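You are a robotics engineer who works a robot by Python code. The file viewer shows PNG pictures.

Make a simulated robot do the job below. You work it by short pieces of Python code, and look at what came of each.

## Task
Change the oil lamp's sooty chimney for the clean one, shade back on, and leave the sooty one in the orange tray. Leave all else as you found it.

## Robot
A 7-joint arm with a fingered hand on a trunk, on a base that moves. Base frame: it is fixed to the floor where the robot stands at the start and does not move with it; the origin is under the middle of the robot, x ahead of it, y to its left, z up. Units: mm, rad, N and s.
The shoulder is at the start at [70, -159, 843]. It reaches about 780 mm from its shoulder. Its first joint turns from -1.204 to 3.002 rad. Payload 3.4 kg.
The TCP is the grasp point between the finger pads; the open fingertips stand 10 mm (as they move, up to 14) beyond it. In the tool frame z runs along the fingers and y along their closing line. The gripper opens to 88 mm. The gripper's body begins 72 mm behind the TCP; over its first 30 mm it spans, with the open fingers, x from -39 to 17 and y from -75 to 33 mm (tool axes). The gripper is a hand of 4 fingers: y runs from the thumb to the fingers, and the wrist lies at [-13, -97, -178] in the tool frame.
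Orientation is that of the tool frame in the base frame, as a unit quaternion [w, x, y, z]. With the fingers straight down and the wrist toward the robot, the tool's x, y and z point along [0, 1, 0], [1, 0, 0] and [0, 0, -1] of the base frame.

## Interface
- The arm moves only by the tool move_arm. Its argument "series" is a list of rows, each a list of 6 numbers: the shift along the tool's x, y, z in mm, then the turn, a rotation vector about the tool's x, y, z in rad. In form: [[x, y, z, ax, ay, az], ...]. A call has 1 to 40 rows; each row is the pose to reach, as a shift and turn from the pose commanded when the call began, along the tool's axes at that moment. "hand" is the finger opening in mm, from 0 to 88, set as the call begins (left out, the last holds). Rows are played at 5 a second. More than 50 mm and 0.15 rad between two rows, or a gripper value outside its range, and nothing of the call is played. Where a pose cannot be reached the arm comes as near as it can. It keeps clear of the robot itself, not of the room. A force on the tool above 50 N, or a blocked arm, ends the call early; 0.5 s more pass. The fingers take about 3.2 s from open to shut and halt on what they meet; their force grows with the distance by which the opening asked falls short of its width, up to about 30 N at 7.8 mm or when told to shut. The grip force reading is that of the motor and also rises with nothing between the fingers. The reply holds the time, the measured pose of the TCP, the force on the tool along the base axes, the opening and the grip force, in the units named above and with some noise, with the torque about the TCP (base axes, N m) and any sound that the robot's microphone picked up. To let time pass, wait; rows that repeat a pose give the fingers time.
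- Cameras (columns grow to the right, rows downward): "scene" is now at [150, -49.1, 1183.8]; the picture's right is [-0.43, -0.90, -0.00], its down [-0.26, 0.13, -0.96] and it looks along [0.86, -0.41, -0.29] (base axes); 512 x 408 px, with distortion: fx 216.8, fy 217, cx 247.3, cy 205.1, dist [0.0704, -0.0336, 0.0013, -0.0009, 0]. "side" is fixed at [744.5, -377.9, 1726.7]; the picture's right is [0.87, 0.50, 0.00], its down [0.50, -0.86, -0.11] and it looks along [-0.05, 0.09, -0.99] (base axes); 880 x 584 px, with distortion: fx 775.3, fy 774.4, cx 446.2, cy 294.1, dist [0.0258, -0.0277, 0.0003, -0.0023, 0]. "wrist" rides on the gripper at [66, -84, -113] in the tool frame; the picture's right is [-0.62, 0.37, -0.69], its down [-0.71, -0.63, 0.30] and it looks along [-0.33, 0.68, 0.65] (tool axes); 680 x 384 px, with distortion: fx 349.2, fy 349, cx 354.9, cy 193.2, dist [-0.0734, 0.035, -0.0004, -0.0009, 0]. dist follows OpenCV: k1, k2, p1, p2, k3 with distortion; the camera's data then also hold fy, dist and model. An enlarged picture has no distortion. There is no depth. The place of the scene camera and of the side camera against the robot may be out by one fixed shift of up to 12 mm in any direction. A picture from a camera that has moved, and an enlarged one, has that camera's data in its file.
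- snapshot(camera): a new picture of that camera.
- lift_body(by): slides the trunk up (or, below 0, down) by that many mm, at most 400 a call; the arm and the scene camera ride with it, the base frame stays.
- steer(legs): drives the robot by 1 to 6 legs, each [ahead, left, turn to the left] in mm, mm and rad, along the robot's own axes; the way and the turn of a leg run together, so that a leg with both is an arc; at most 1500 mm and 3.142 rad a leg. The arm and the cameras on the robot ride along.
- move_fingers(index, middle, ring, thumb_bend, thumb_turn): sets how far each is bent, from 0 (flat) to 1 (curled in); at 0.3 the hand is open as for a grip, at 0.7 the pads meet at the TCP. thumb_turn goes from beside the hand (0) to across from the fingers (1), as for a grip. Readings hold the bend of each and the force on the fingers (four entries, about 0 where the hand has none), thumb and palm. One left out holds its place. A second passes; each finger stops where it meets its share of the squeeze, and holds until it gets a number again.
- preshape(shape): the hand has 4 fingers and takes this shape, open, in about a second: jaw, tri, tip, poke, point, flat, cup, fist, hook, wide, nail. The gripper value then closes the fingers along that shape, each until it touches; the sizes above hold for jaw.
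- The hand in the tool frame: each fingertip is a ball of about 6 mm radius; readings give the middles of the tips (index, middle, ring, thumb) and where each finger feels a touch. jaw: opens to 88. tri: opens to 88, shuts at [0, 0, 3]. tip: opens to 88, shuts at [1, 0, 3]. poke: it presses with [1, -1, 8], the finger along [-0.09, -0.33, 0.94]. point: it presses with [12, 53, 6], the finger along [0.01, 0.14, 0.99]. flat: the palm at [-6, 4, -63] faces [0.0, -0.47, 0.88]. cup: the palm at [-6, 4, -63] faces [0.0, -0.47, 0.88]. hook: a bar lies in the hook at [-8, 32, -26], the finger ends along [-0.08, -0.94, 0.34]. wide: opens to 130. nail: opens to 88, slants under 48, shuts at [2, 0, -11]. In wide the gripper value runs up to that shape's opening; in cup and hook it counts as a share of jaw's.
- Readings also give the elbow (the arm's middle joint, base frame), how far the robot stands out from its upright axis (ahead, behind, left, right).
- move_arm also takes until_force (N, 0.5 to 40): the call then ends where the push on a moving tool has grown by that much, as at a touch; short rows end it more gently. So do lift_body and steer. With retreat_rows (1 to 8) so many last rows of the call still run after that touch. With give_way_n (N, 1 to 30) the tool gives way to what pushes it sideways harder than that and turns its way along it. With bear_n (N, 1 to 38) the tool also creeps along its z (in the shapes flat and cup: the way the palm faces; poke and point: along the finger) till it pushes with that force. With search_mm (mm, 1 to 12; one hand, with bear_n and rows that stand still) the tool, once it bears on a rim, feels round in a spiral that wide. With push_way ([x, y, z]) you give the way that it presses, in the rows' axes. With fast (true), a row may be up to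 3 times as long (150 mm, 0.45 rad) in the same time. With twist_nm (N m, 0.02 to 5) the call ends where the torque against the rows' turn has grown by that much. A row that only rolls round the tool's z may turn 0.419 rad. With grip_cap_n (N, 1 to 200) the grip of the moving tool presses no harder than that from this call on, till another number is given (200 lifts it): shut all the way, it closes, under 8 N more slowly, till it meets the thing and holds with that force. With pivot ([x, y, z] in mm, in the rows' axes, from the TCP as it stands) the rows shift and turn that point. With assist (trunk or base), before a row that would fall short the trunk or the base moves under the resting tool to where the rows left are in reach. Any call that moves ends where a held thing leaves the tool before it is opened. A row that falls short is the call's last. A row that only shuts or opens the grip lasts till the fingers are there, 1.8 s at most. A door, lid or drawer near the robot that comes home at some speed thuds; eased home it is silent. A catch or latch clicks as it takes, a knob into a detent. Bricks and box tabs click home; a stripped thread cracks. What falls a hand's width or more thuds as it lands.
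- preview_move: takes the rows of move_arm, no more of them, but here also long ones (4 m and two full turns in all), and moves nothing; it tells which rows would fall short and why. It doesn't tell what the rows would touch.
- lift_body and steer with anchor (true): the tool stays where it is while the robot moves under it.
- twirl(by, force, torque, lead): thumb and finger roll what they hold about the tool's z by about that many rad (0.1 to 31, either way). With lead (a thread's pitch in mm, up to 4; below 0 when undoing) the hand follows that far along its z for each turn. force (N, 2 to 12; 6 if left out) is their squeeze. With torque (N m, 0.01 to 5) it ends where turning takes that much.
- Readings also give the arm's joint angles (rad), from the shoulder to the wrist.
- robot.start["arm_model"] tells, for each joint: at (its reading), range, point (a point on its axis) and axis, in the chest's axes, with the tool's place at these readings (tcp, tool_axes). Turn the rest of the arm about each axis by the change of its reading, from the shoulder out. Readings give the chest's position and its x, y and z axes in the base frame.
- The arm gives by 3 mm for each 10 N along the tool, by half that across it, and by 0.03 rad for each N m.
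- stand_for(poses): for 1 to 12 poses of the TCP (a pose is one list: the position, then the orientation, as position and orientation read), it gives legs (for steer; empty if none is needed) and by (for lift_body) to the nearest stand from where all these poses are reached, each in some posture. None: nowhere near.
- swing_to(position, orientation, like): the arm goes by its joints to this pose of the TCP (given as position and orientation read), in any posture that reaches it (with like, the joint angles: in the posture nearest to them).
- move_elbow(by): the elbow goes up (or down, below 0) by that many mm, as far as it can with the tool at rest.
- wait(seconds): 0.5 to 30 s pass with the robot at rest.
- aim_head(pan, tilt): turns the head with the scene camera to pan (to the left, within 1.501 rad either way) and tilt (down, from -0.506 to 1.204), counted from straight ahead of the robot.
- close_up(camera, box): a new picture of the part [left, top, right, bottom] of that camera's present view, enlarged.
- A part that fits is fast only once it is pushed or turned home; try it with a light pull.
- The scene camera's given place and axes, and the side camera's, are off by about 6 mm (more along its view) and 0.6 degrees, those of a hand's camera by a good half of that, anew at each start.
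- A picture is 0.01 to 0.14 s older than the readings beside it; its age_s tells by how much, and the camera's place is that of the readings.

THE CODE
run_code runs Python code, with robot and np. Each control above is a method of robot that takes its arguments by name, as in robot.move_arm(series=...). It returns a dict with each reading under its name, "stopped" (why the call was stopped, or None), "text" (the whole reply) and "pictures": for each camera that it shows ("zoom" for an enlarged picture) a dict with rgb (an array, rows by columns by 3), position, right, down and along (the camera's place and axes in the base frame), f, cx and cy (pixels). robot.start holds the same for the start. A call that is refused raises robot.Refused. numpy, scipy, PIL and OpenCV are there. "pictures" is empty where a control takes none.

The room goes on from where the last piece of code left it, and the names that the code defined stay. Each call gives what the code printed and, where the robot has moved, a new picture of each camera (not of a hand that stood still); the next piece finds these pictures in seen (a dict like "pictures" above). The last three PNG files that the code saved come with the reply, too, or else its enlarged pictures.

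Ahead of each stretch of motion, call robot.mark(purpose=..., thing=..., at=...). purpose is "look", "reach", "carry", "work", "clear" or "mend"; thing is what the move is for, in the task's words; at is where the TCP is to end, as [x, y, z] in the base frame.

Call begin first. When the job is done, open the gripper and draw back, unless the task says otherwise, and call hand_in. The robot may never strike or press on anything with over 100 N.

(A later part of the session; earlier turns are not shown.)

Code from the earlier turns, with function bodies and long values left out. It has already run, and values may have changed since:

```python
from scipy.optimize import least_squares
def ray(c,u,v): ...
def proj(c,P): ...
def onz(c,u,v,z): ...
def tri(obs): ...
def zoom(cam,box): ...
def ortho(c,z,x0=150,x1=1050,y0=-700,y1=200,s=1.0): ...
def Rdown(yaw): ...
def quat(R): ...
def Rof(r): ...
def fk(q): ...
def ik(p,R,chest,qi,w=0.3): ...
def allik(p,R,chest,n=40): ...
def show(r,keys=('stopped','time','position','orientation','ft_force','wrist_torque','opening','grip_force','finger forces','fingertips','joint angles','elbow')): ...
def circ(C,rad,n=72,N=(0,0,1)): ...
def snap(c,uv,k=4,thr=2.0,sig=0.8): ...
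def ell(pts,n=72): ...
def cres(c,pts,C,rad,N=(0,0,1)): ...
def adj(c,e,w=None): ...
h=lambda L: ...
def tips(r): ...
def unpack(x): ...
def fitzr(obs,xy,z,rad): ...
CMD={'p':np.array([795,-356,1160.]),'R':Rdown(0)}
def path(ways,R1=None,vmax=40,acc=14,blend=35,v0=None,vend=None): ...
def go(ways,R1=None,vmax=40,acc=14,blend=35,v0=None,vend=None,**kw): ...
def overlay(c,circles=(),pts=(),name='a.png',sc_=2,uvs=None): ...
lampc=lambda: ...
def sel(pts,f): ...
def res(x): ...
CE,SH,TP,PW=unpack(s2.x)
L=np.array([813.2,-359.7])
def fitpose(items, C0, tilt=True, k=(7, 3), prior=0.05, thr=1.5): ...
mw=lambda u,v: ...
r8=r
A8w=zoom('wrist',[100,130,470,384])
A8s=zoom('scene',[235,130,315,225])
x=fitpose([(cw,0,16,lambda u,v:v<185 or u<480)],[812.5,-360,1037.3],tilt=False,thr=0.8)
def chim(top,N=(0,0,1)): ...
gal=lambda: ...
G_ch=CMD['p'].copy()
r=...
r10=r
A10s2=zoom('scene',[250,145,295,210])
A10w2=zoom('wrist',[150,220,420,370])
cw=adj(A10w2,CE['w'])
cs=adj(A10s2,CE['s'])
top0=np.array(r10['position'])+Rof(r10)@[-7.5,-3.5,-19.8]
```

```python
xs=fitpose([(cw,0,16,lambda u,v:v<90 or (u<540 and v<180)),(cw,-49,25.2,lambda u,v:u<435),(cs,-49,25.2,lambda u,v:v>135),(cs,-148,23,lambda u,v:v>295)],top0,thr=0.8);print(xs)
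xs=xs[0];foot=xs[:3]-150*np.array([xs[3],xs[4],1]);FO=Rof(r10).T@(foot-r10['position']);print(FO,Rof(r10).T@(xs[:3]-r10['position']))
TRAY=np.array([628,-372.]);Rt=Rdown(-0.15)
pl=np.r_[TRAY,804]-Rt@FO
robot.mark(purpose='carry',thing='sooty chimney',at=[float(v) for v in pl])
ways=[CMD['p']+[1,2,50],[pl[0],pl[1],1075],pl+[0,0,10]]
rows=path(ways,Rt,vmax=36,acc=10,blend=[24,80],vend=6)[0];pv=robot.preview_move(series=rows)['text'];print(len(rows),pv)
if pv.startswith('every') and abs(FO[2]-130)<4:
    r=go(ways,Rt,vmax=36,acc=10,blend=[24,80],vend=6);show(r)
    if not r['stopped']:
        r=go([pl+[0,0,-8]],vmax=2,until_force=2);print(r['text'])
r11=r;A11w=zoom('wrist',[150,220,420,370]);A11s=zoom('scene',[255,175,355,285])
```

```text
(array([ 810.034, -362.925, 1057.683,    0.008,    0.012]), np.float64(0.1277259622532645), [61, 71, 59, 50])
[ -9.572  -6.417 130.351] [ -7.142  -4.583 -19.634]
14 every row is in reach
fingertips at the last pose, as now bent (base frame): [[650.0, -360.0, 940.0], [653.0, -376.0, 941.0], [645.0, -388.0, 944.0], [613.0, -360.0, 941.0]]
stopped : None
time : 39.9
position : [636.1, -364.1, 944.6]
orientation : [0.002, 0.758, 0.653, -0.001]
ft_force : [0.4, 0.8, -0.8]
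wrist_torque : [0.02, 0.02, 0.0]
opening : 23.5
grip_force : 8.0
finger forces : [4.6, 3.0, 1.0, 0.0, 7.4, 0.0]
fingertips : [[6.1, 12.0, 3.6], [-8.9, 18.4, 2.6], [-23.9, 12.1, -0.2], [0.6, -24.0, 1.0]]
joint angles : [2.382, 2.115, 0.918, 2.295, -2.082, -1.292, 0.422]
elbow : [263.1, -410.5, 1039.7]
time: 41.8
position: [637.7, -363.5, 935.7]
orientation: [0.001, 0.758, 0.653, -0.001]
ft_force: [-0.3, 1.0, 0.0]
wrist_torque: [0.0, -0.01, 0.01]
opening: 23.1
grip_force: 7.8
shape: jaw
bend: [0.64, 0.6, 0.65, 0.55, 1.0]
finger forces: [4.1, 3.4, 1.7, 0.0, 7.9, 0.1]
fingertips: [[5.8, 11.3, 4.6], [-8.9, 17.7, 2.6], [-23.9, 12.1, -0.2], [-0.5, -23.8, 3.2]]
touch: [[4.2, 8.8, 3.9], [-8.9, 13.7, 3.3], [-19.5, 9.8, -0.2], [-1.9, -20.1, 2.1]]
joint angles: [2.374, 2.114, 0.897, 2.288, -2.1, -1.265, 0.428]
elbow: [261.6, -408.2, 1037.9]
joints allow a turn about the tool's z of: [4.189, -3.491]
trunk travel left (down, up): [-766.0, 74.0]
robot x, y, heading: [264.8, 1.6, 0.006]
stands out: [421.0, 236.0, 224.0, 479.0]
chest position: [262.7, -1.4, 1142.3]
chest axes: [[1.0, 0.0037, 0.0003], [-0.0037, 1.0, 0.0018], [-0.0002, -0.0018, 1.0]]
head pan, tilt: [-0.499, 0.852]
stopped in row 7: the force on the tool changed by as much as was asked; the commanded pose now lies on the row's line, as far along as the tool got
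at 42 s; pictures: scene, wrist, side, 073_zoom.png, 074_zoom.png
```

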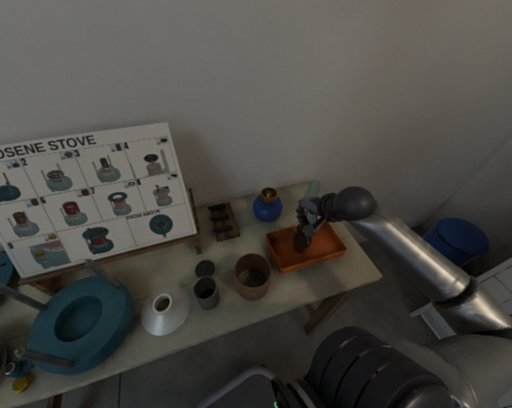

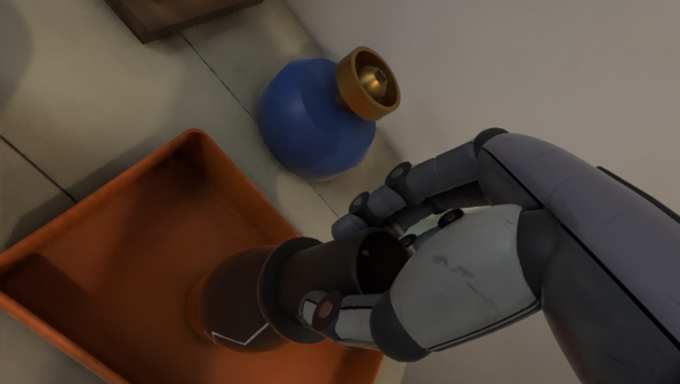

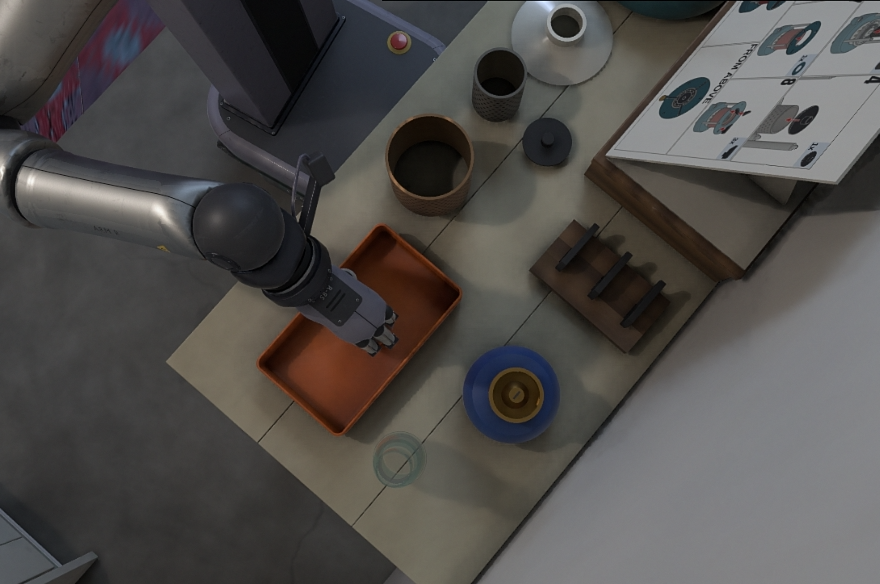

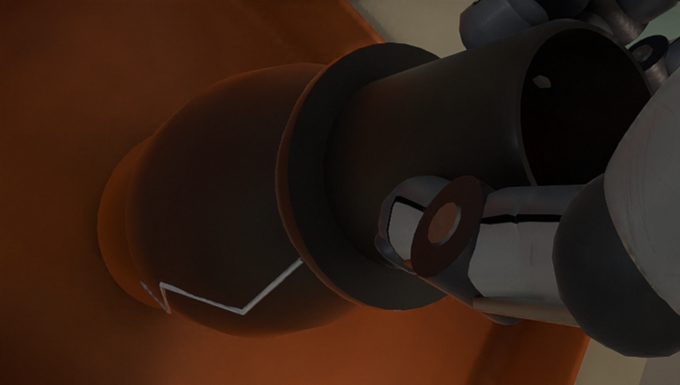

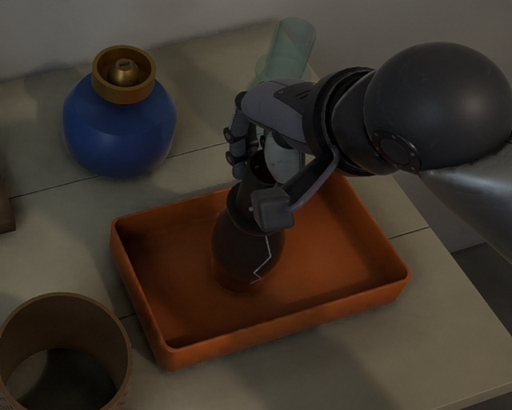

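```python
Gw=zoom('wrist',[320,38,420,128]);Gs=zoom('scene',[250,180,286,212]);Gt=zoom('side',[470,360,560,430])
robot.mark(purpose='clear',thing='sooty chimney',at=[float(v) for v in CMD['p']])
r=robot.move_arm(series=[[0]*6],hand=60);show(r,('stopped','position','ft_force','opening','finger forces'))
A12w=zoom('wrist',[150,220,420,370])
cw=adj(Gw,CE['w']);cs=adj(Gs,CE['s']);ct=adj(Gt,CE['t'])
xg=fitpose([(c,0,rr,None) for c in (cw,cs,ct) for rr in (25,29)],[*L,900.7],tilt=False,thr=1.0);print(xg)
overlay(cw,gal(),name='a.png');overlay(ct,gal()[:2],name='b.png',sc_=1);overlay(adj(A12w,CE['w']),name='c.png',sc_=1)
```

```text
stopped : None
position : [637.8, -363.4, 935.8]
ft_force : [-0.2, -0.2, 0.0]
opening : 60.1
finger forces : [0.0, 0.0, 0.1, 0.0, 0.1, 0.1]
(array([ 813.546, -360.324,  900.652,   -0.   ,    0.   ]), np.float64(0.15283144813170746), [35, 36, 119, 119, 120, 116])
at 43 s; pictures: scene, wrist, side, a.png, b.png, c.png
```

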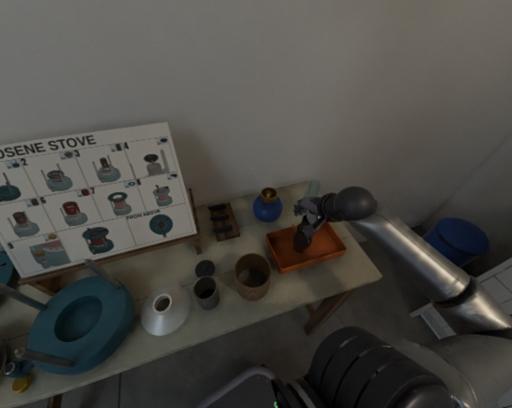

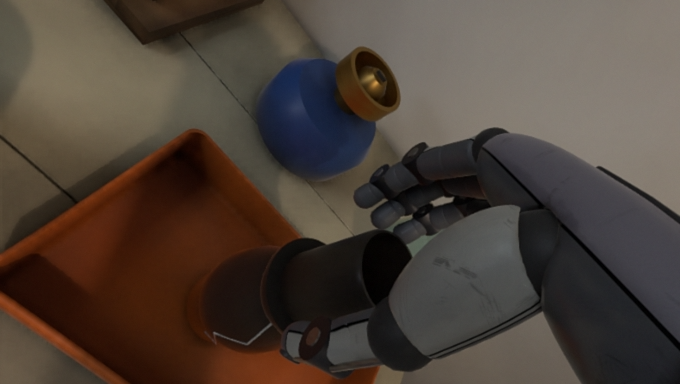

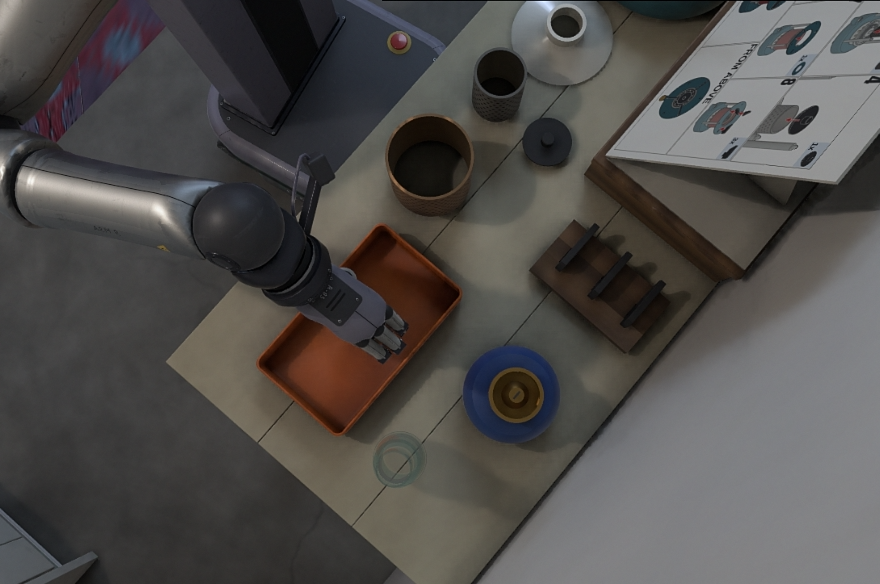

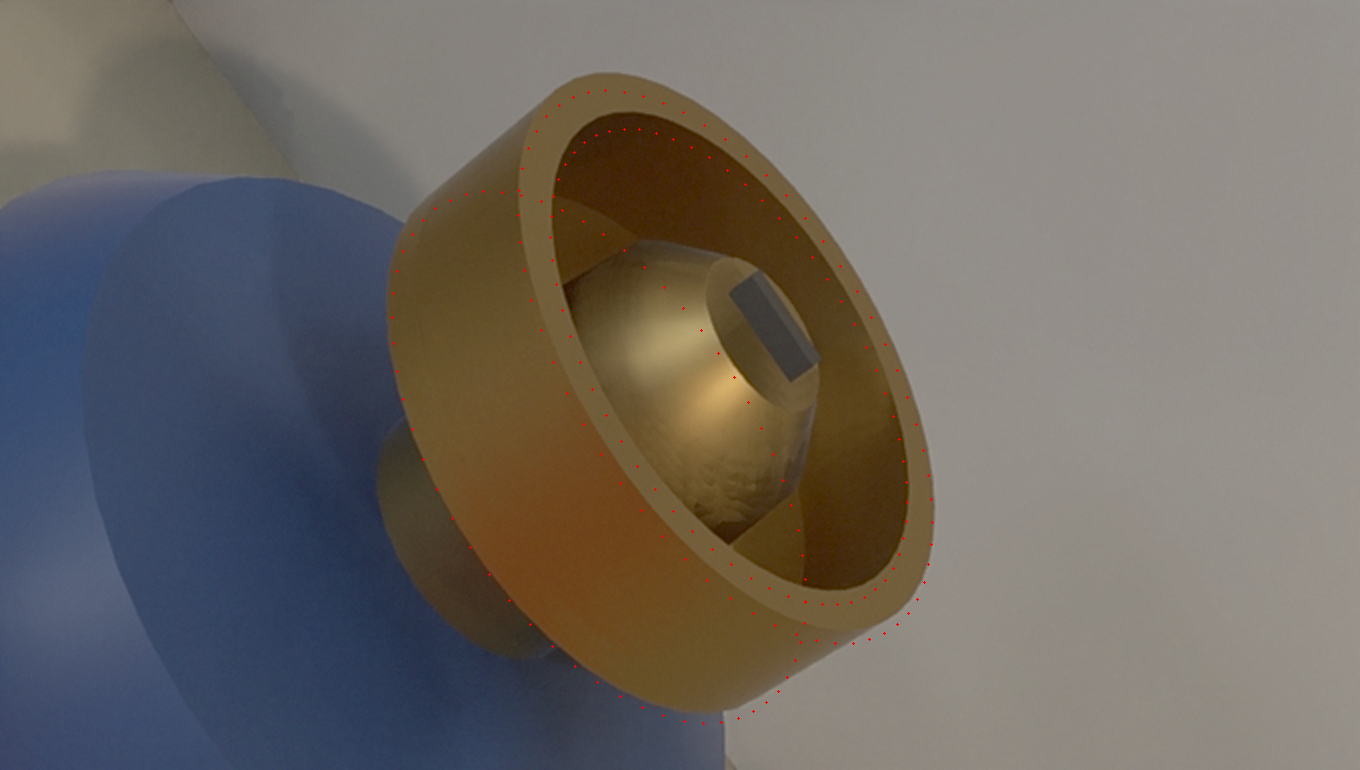

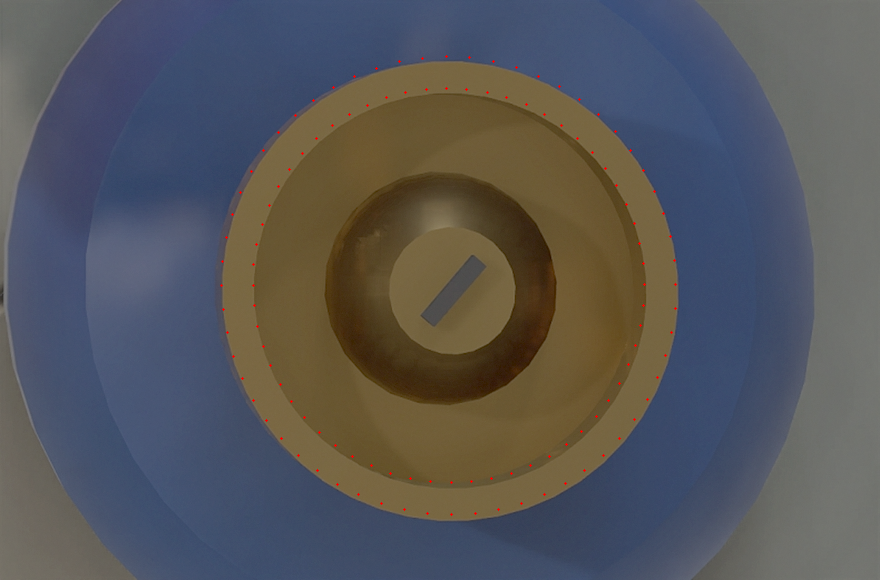

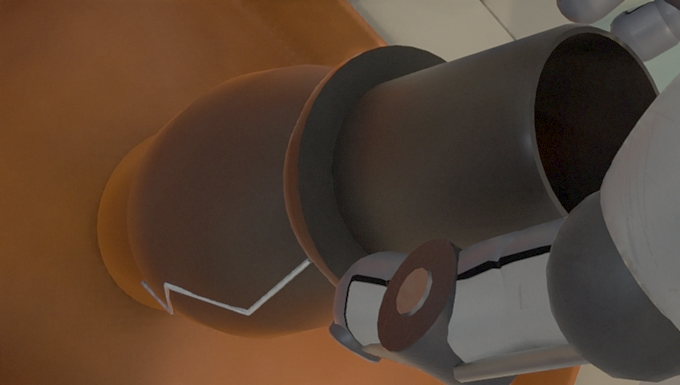

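```python
L=np.array([813.5,-360.3]);CL=np.array([740,-484.3,950.5])
g=CL-Rt@[-6.3,-3.3,-19]
robot.mark(purpose='reach',thing='clean chimney',at=[float(v) for v in g])
ways=[[CMD['p'][0],CMD['p'][1],1005],[g[0],g[1],1003],g]
rows=path(ways,Rt,vmax=34,blend=[40,40],vend=6)[0];pv=robot.preview_move(series=rows)['text'];print(len(rows),pv,g)
if pv.startswith('every'):
    r=go(ways,Rt,vmax=34,blend=[40,40],vend=6);show(r)
r13=r;A13w=zoom('wrist',[150,210,430,370]);A13s=zoom('scene',[285,160,335,220])
cw=adj(A13w,CE['w']);cs=adj(A13s,CE['s'])
overlay(cw,chim(CL),name='a.png');overlay(cs,chim(CL),name='b.png');print(Rof(r).T@(CL-r['position']))
```

```text
12 every row is in reach
fingertips at the last pose, as now bent (base frame): [[779.0, -479.0, 930.0], [777.0, -493.0, 930.0], [775.0, -507.0, 933.0], [706.0, -473.0, 930.0]] [ 744.204 -478.564  931.5  ]
stopped : None
time : 46.1
position : [740.8, -478.2, 933.5]
orientation : [0.002, 0.758, 0.653, -0.001]
ft_force : [-0.7, 0.5, -0.5]
wrist_torque : [0.0, 0.0, 0.02]
opening : 59.3
grip_force : 0.1
finger forces : [0.0, 0.1, 0.1, 0.0, 0.0, 0.1]
fingertips : [[4.6, 35.8, 2.8], [-9.7, 36.3, 3.2], [-23.4, 37.4, -0.6], [0.4, -37.1, 3.5]]
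joint angles : [2.334, 1.621, 0.745, 1.578, -1.71, -0.867, 0.166]
elbow : [355.0, -437.8, 1131.6]
[ -6.221   0.141 -16.974]
at 46 s; pictures: scene, wrist, side, a.png, b.png
```

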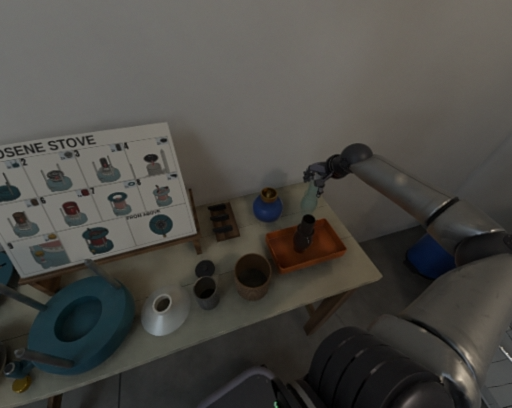

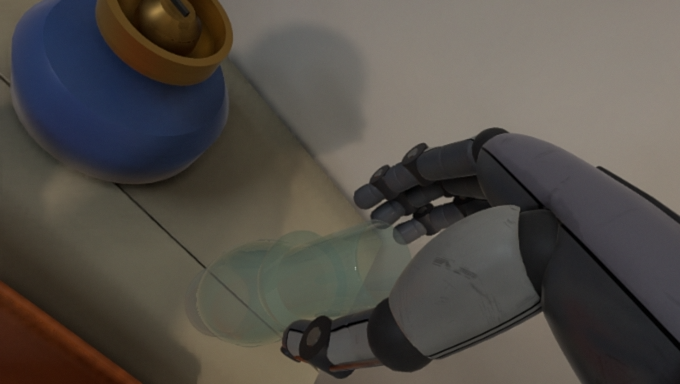

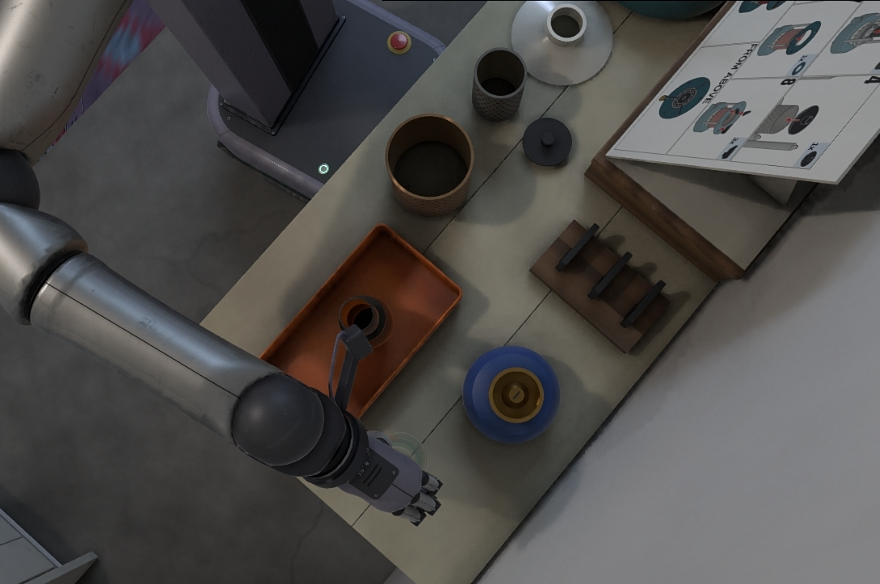

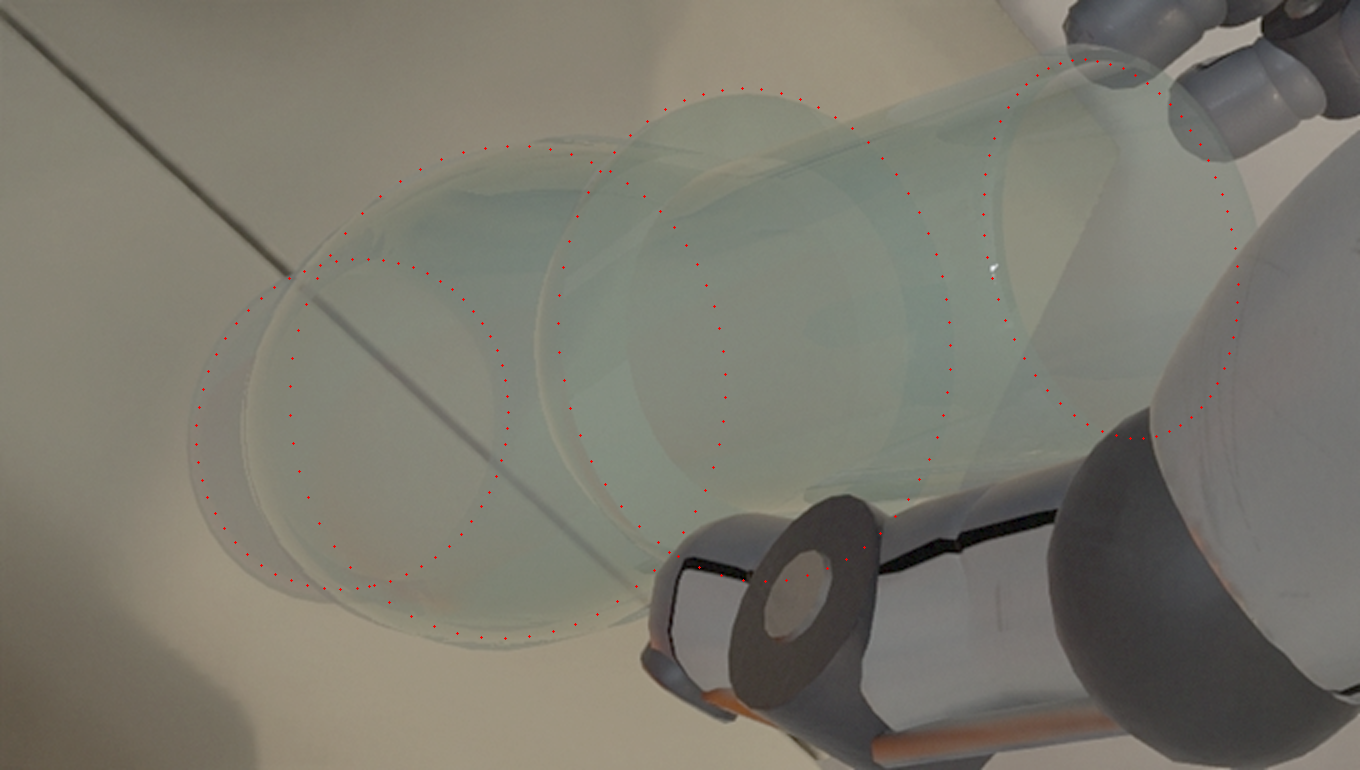

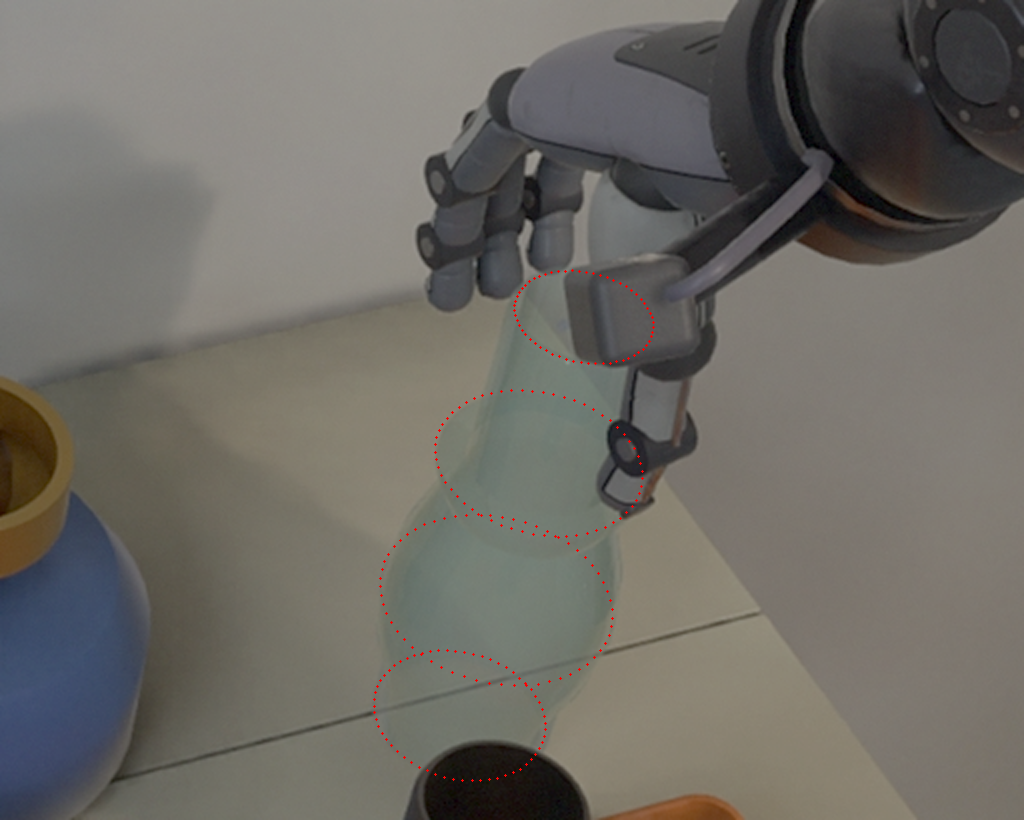

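```python
CMD['p']=np.array(r13['position'],float);CMD['R']=Rof(r13)
r=go([CMD['p']+CMD['R']@[-0.3,3.2,1.5]],hand=46);show(r,('stopped','position','ft_force','opening','finger forces'))
r=robot.move_arm(series=[[0]*6],hand=0,grip_cap_n=8);print(r['text']);r14=r
A14w=zoom('wrist',[150,210,430,370]);A14s=zoom('scene',[285,160,335,220])
cw=adj(A14w,CE['w']);cs=adj(A14s,CE['s'])
overlay(cw,chim(CL),name='a.png');overlay(cs,chim(CL),name='b.png');print(Rof(r).T@(CL-r['position']))
```

```text
stopped : None
position : [745.0, -480.1, 929.9]
ft_force : [0.5, -0.4, -0.1]
opening : 47.6
finger forces : [0.1, 0.0, 0.0, 0.0, 0.0, 0.1]
time: 48.7
position: [746.0, -480.7, 931.3]
orientation: [0.002, 0.758, 0.653, -0.001]
ft_force: [0.0, 0.4, 0.3]
mean force: [-0.08, -0.02, 0.08]
wrist_torque: [0.01, 0.0, 0.0]
opening: 27.4
grip_force: 6.7
shape: jaw
bend: [0.6, 0.57, 0.63, 0.56, 1.0]
finger forces: [2.5, 2.5, 0.1, 0.0, 5.4, 0.2]
fingertips: [[5.1, 17.3, 3.7], [-10.5, 20.2, 2.8], [-23.0, 14.4, 0.2], [1.1, -22.5, 3.7]]
touch: [[4.1, 14.6, 2.7], [-9.7, 15.7, 2.6], -, [-0.3, -18.0, 2.2]]
joint angles: [2.325, 1.597, 0.733, 1.555, -1.689, -0.846, 0.161]
elbow: [358.3, -437.0, 1135.6]
joints allow a turn about the tool's z of: [2.618, -1.396]
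trunk travel left (down, up): [-766.0, 74.0]
robot x, y, heading: [264.8, 1.6, 0.006]
stands out: [531.0, 236.0, 224.0, 523.0]
chest position: [263.2, -1.6, 1142.3]
chest axes: [[1.0, 0.0037, -0.0001], [-0.0037, 1.0, 0.002], [0.0001, -0.002, 1.0]]
head pan, tilt: [-0.499, 0.852]
[ -4.528  -5.368 -19.191]
at 49 s; pictures: scene, wrist, side, a.png, b.png
```

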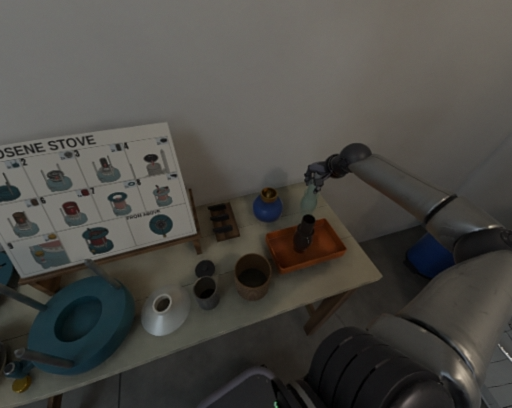

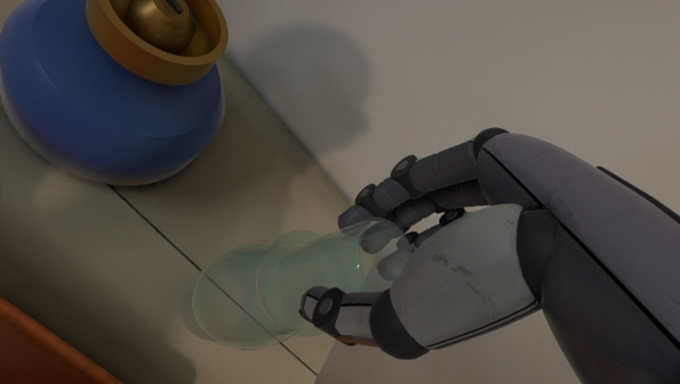

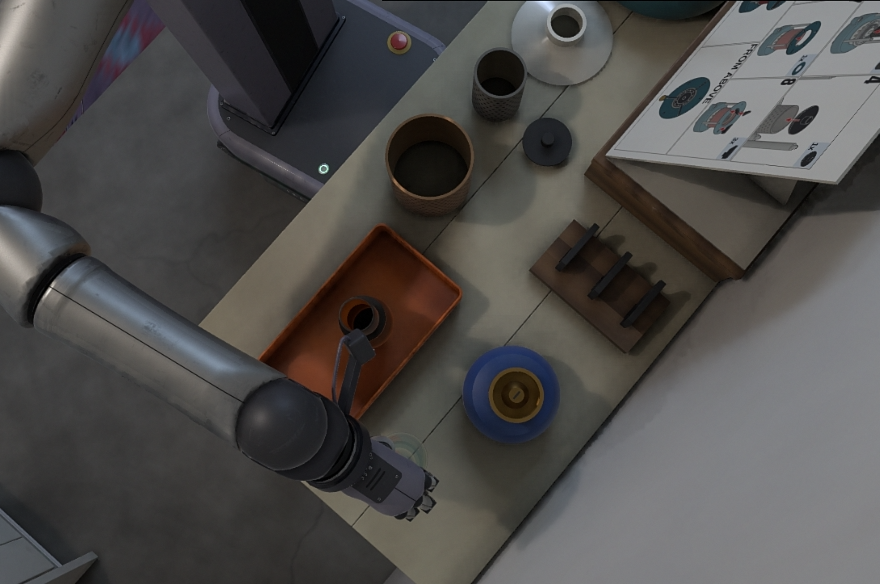

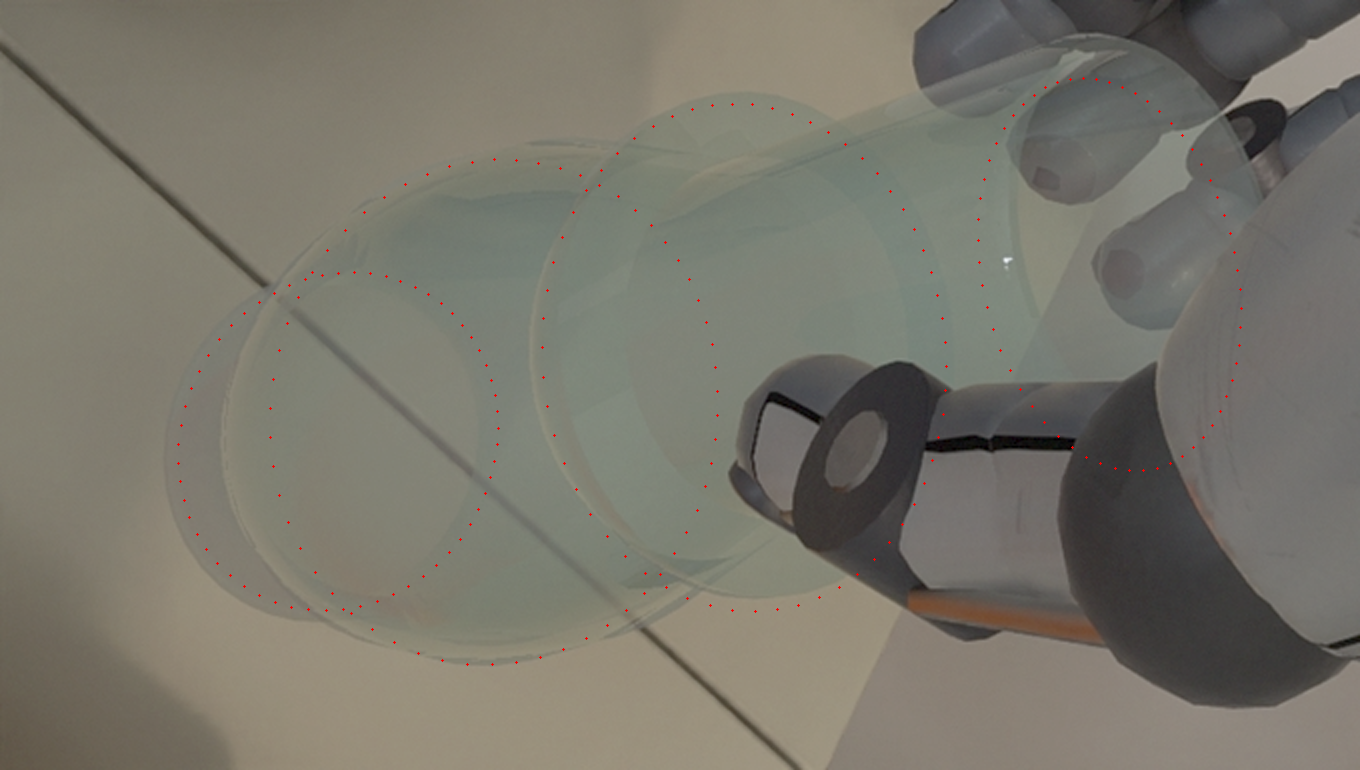

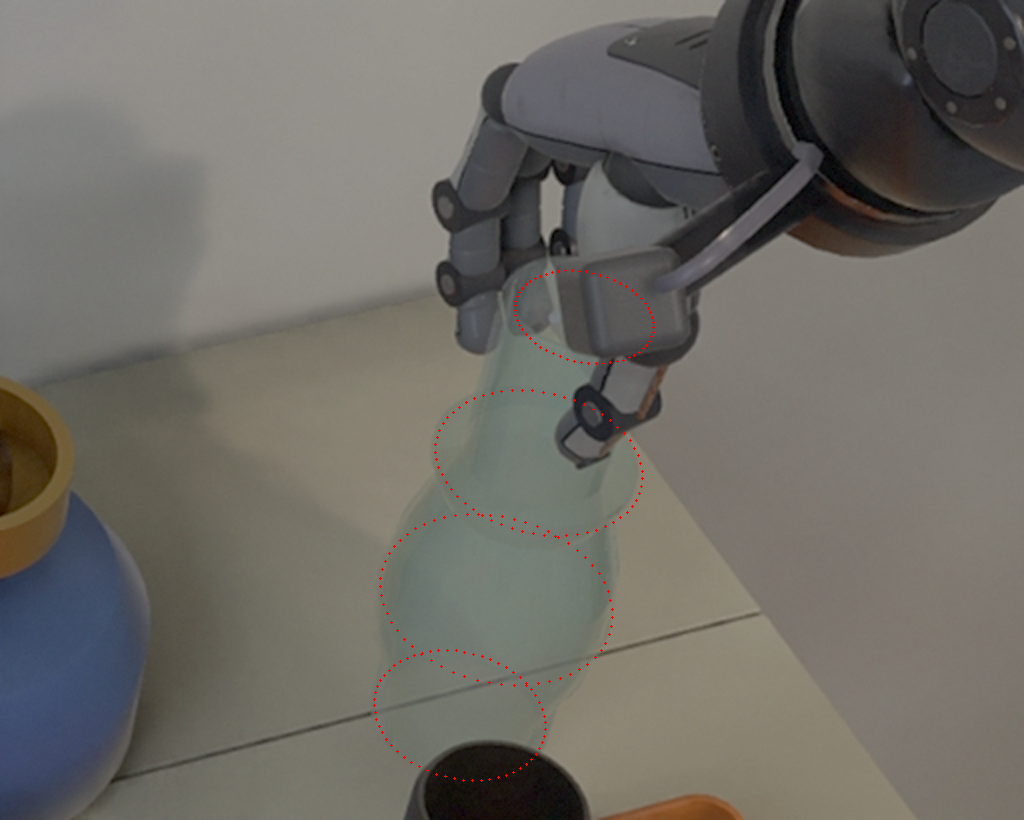

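```python
CMD['p']=np.array(r14['position'],float);CMD['R']=Rof(r14)
FO=np.array([-4.7,-5,131.]);R0=Rdown(0)
hv=np.r_[L,912]-R0@FO
robot.mark(purpose='carry',thing='clean chimney',at=[float(hv[0]),float(hv[1]),1018])
ways=[[CMD['p'][0],CMD['p'][1],1078],[hv[0],hv[1],1078],hv]
rows=path(ways,R0,vmax=30,acc=10,v0=6,blend=[55,28],vend=5)[0];pv=robot.preview_move(series=rows)['text'];print(len(rows),pv,hv)
if pv.startswith('every'):
    r=go(ways,R0,vmax=30,acc=10,v0=6,blend=[55,28],vend=5);print(r['text'])
r15=r;A15w=zoom('wrist',[140,210,430,370]);A15s=zoom('scene',[250,145,295,210]);A15w2=zoom('wrist',[150,250,270,355]);A15s2=zoom('scene',[250,178,288,210])
top0=np.array(r15['position'])+Rof(r15)@[-4.5,-3,-20]
overlay(adj(A15w,CE['w']),chim(top0)+gal()[:2],name='a.png');overlay(adj(A15s,CE['s']),chim(top0)+gal()[:2],name='b.png');overlay(A15w2,name='c.png')
```

```text
16 every row is in reach
fingertips at the last pose, as now bent (base frame): [[837.0, -350.0, 1041.0], [839.0, -365.0, 1041.0], [833.0, -378.0, 1043.0], [797.0, -354.0, 1041.0]] [ 818.5 -355.6 1043. ]
time: 53.2
position: [819.2, -354.2, 1042.7]
orientation: [-0.003, 0.709, 0.706, 0.002]
ft_force: [0.7, 1.0, -0.4]
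wrist_torque: [0.0, 0.0, -0.03]
opening: 25.2
grip_force: 8.1
shape: jaw
bend: [0.59, 0.57, 0.63, 0.57, 1.0]
finger forces: [3.8, 3.4, 0.5, 0.0, 7.3, 0.0]
fingertips: [[5.1, 17.3, 3.7], [-8.4, 19.9, 4.3], [-23.0, 14.4, 0.2], [0.2, -21.9, 2.9]]
touch: [[4.7, 13.5, 3.0], [-7.5, 15.7, 4.2], [-19.5, 9.2, 0.4], [-1.3, -17.2, 3.3]]
joint angles: [2.346, 1.215, 0.84, 1.559, -1.508, -0.963, 0.319]
elbow: [426.9, -409.4, 1212.7]
joints allow a turn about the tool's z of: [2.443, -1.396]
trunk travel left (down, up): [-766.0, 74.0]
robot x, y, heading: [264.8, 1.6, 0.006]
stands out: [605.0, 236.0, 225.0, 481.0]
chest position: [263.8, -1.2, 1142.4]
chest axes: [[1.0, 0.0037, -0.0006], [-0.0037, 1.0, 0.0018], [0.0006, -0.0018, 1.0]]
head pan, tilt: [-0.499, 0.852]
at 53 s; pictures: scene, wrist, side, a.png, b.png, c.png
```

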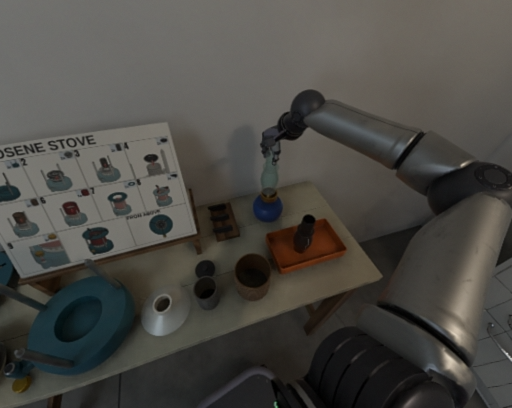

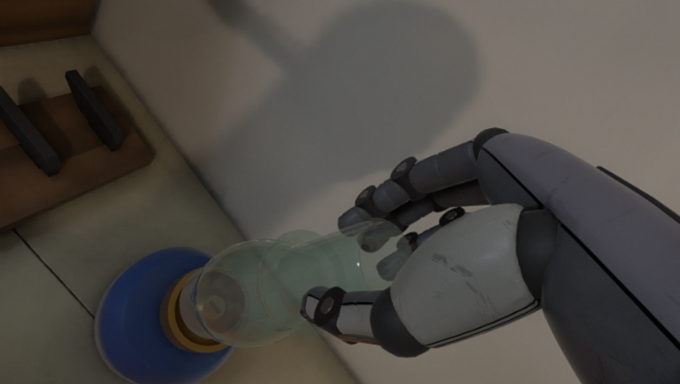

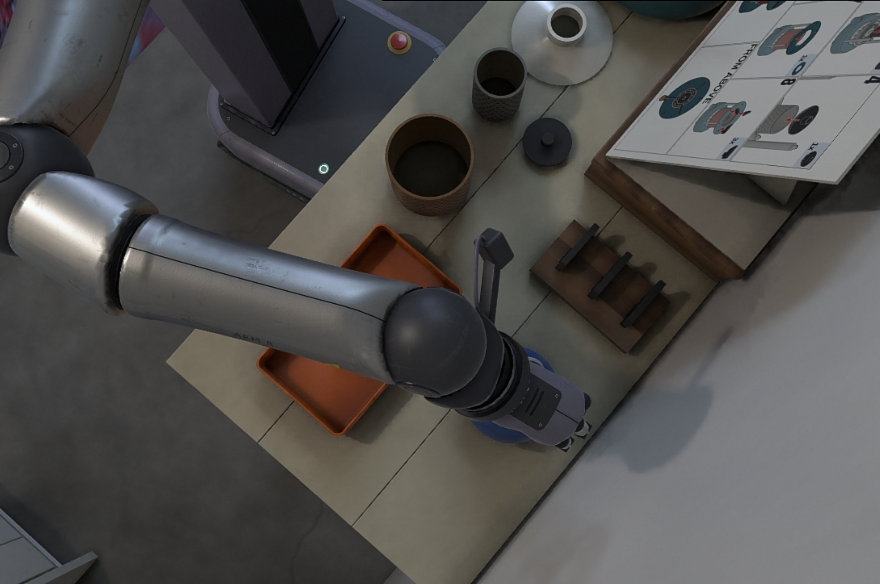

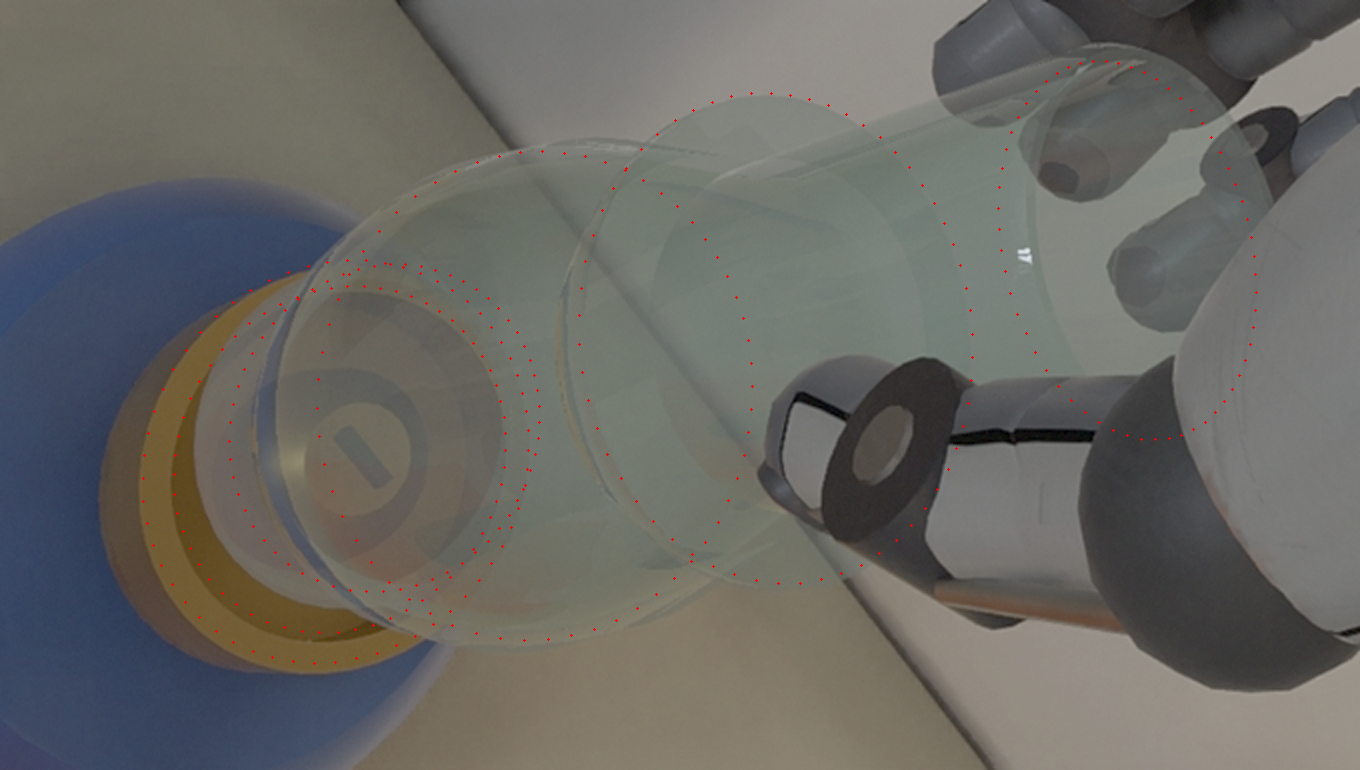

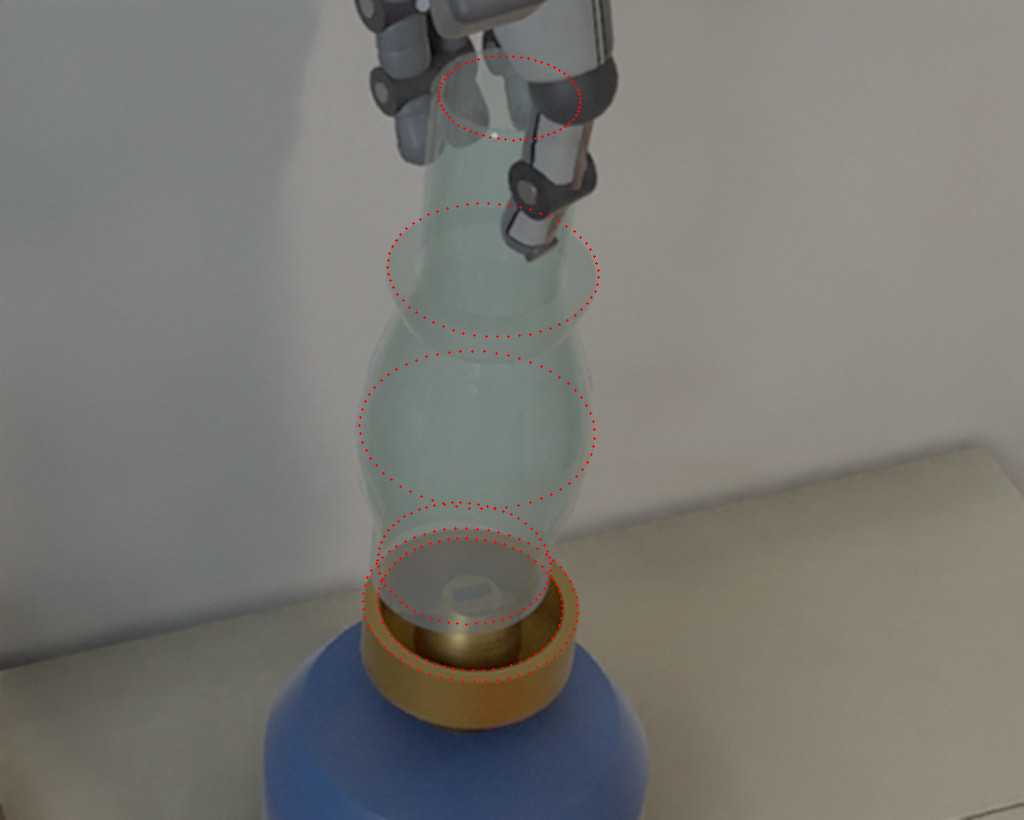

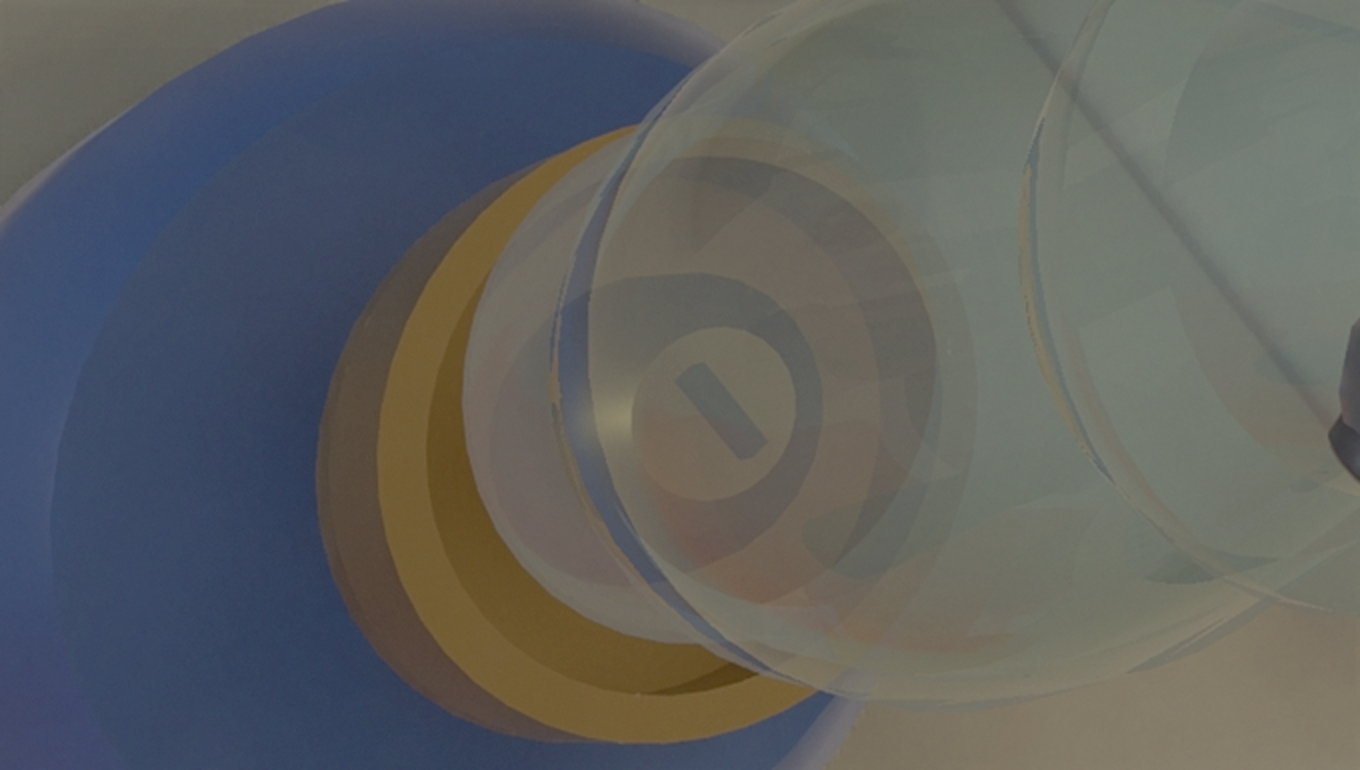

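```python
def fitxy(c,pts,z,rad,C0,free_r=False):
    f=lambda x:cres(c,pts,[x[0],x[1],z],x[2] if free_r else rad)/0.2
    s=least_squares(f,[C0[0],C0[1],rad],loss='cauchy');return s.x,np.median(np.abs(s.fun))*.2
cw=adj(A15w2,CE['w']);cs=adj(A15s2,CE['s'])
pg=sel(snap(cw,ell(h([(378,450),(410,305),(520,183),(635,124),(420,615),(520,712),(650,743),(800,700),(935,400)]),150),3),lambda u,v:u<270 or v>345)
pf=sel(snap(cw,ell(h([(463,385),(482,290),(540,195),(600,150),(490,520),(560,603),(640,638),(690,644),(976,390)]),150),3),lambda u,v:u<272 or (v>295 and u<330))
gw=fitxy(cw,pg,900.7,29,L);print('gal w',gw,fitxy(cw,pg,900.7,29,L,True))
pgs=sel(snap(cs,proj(cs,circ([*L,900.7],25,120)),3),lambda u,v:v>proj(cs,[*L,900.7])[0,1]);gs=fitxy(cs,pgs,900.7,25,L);print('gal s',gs)
for z in (911,912.5,914):
    fw=fitxy(cw,pf,z,23.5,L);print(z,'foot w',fw,fitxy(cw,pf,z,23.5,L,True),fw[0]-gw[0])
fw=fitxy(cw,pf,912.5,23.5,L)
pfs=sel(snap(cs,proj(cs,circ([*(fw[0]-gw[0]+gs[0])[:2],912.5],23.5,120)),5),lambda u,v:v>proj(cs,[*L,912])[0,1]+8)
for z in (911,912.5,914):
    fs=fitxy(cs,pfs,z,23.5,L);print(z,'foot s',fs,fitxy(cs,pfs,z,23.5,L,True),fs[0]-gs[0])
overlay(cw,name='a.png',uvs=np.r_[pg,pf]);overlay(cs,name='b.png',uvs=np.r_[pgs,pfs])
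```

```text
gal w (array([ 812.261, -360.772,   29.   ]), np.float64(0.08654525975041459)) (array([ 812.606, -360.905,   29.312]), np.float64(0.023529154867912305))
gal s (array([ 813.312, -360.599,   25.   ]), np.float64(0.04501915814473313))
911 foot w (array([ 813.783, -357.086,   23.5  ]), np.float64(0.16417860231043005)) (array([ 814.862, -357.72 ,   24.625]), np.float64(0.03547329910854913)) [ 1.522  3.686 -5.5  ]
912.5 foot w (array([ 813.445, -356.745,   23.5  ]), np.float64(0.14824576162415615)) (array([ 814.382, -357.3  ,   24.472]), np.float64(0.035270501254033915)) [ 1.184  4.028 -5.5  ]
914 foot w (array([ 813.108, -356.404,   23.5  ]), np.float64(0.12745971371702344)) (array([ 813.901, -356.881,   24.32 ]), np.float64(0.03506743552139654)) [ 0.847  4.368 -5.5  ]
911 foot s (array([ 816.739, -358.254,   23.5  ]), np.float64(0.0731983541662877)) (array([ 817.274, -358.531,   23.958]), np.float64(0.051847623967765766)) [ 3.428  2.345 -1.5  ]
912.5 foot s (array([ 815.584, -357.41 ,   23.5  ]), np.float64(0.07070926948037398)) (array([ 816.043, -357.641,   23.889]), np.float64(0.051702449635374736)) [ 2.272  3.189 -1.5  ]
914 foot s (array([ 814.43 , -356.564,   23.5  ]), np.float64(0.06499615167591707)) (array([ 814.812, -356.751,   23.82 ]), np.float64(0.05155723458669127)) [ 1.118  4.034 -1.5  ]
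at 53 s; pictures: a.png, b.png
```

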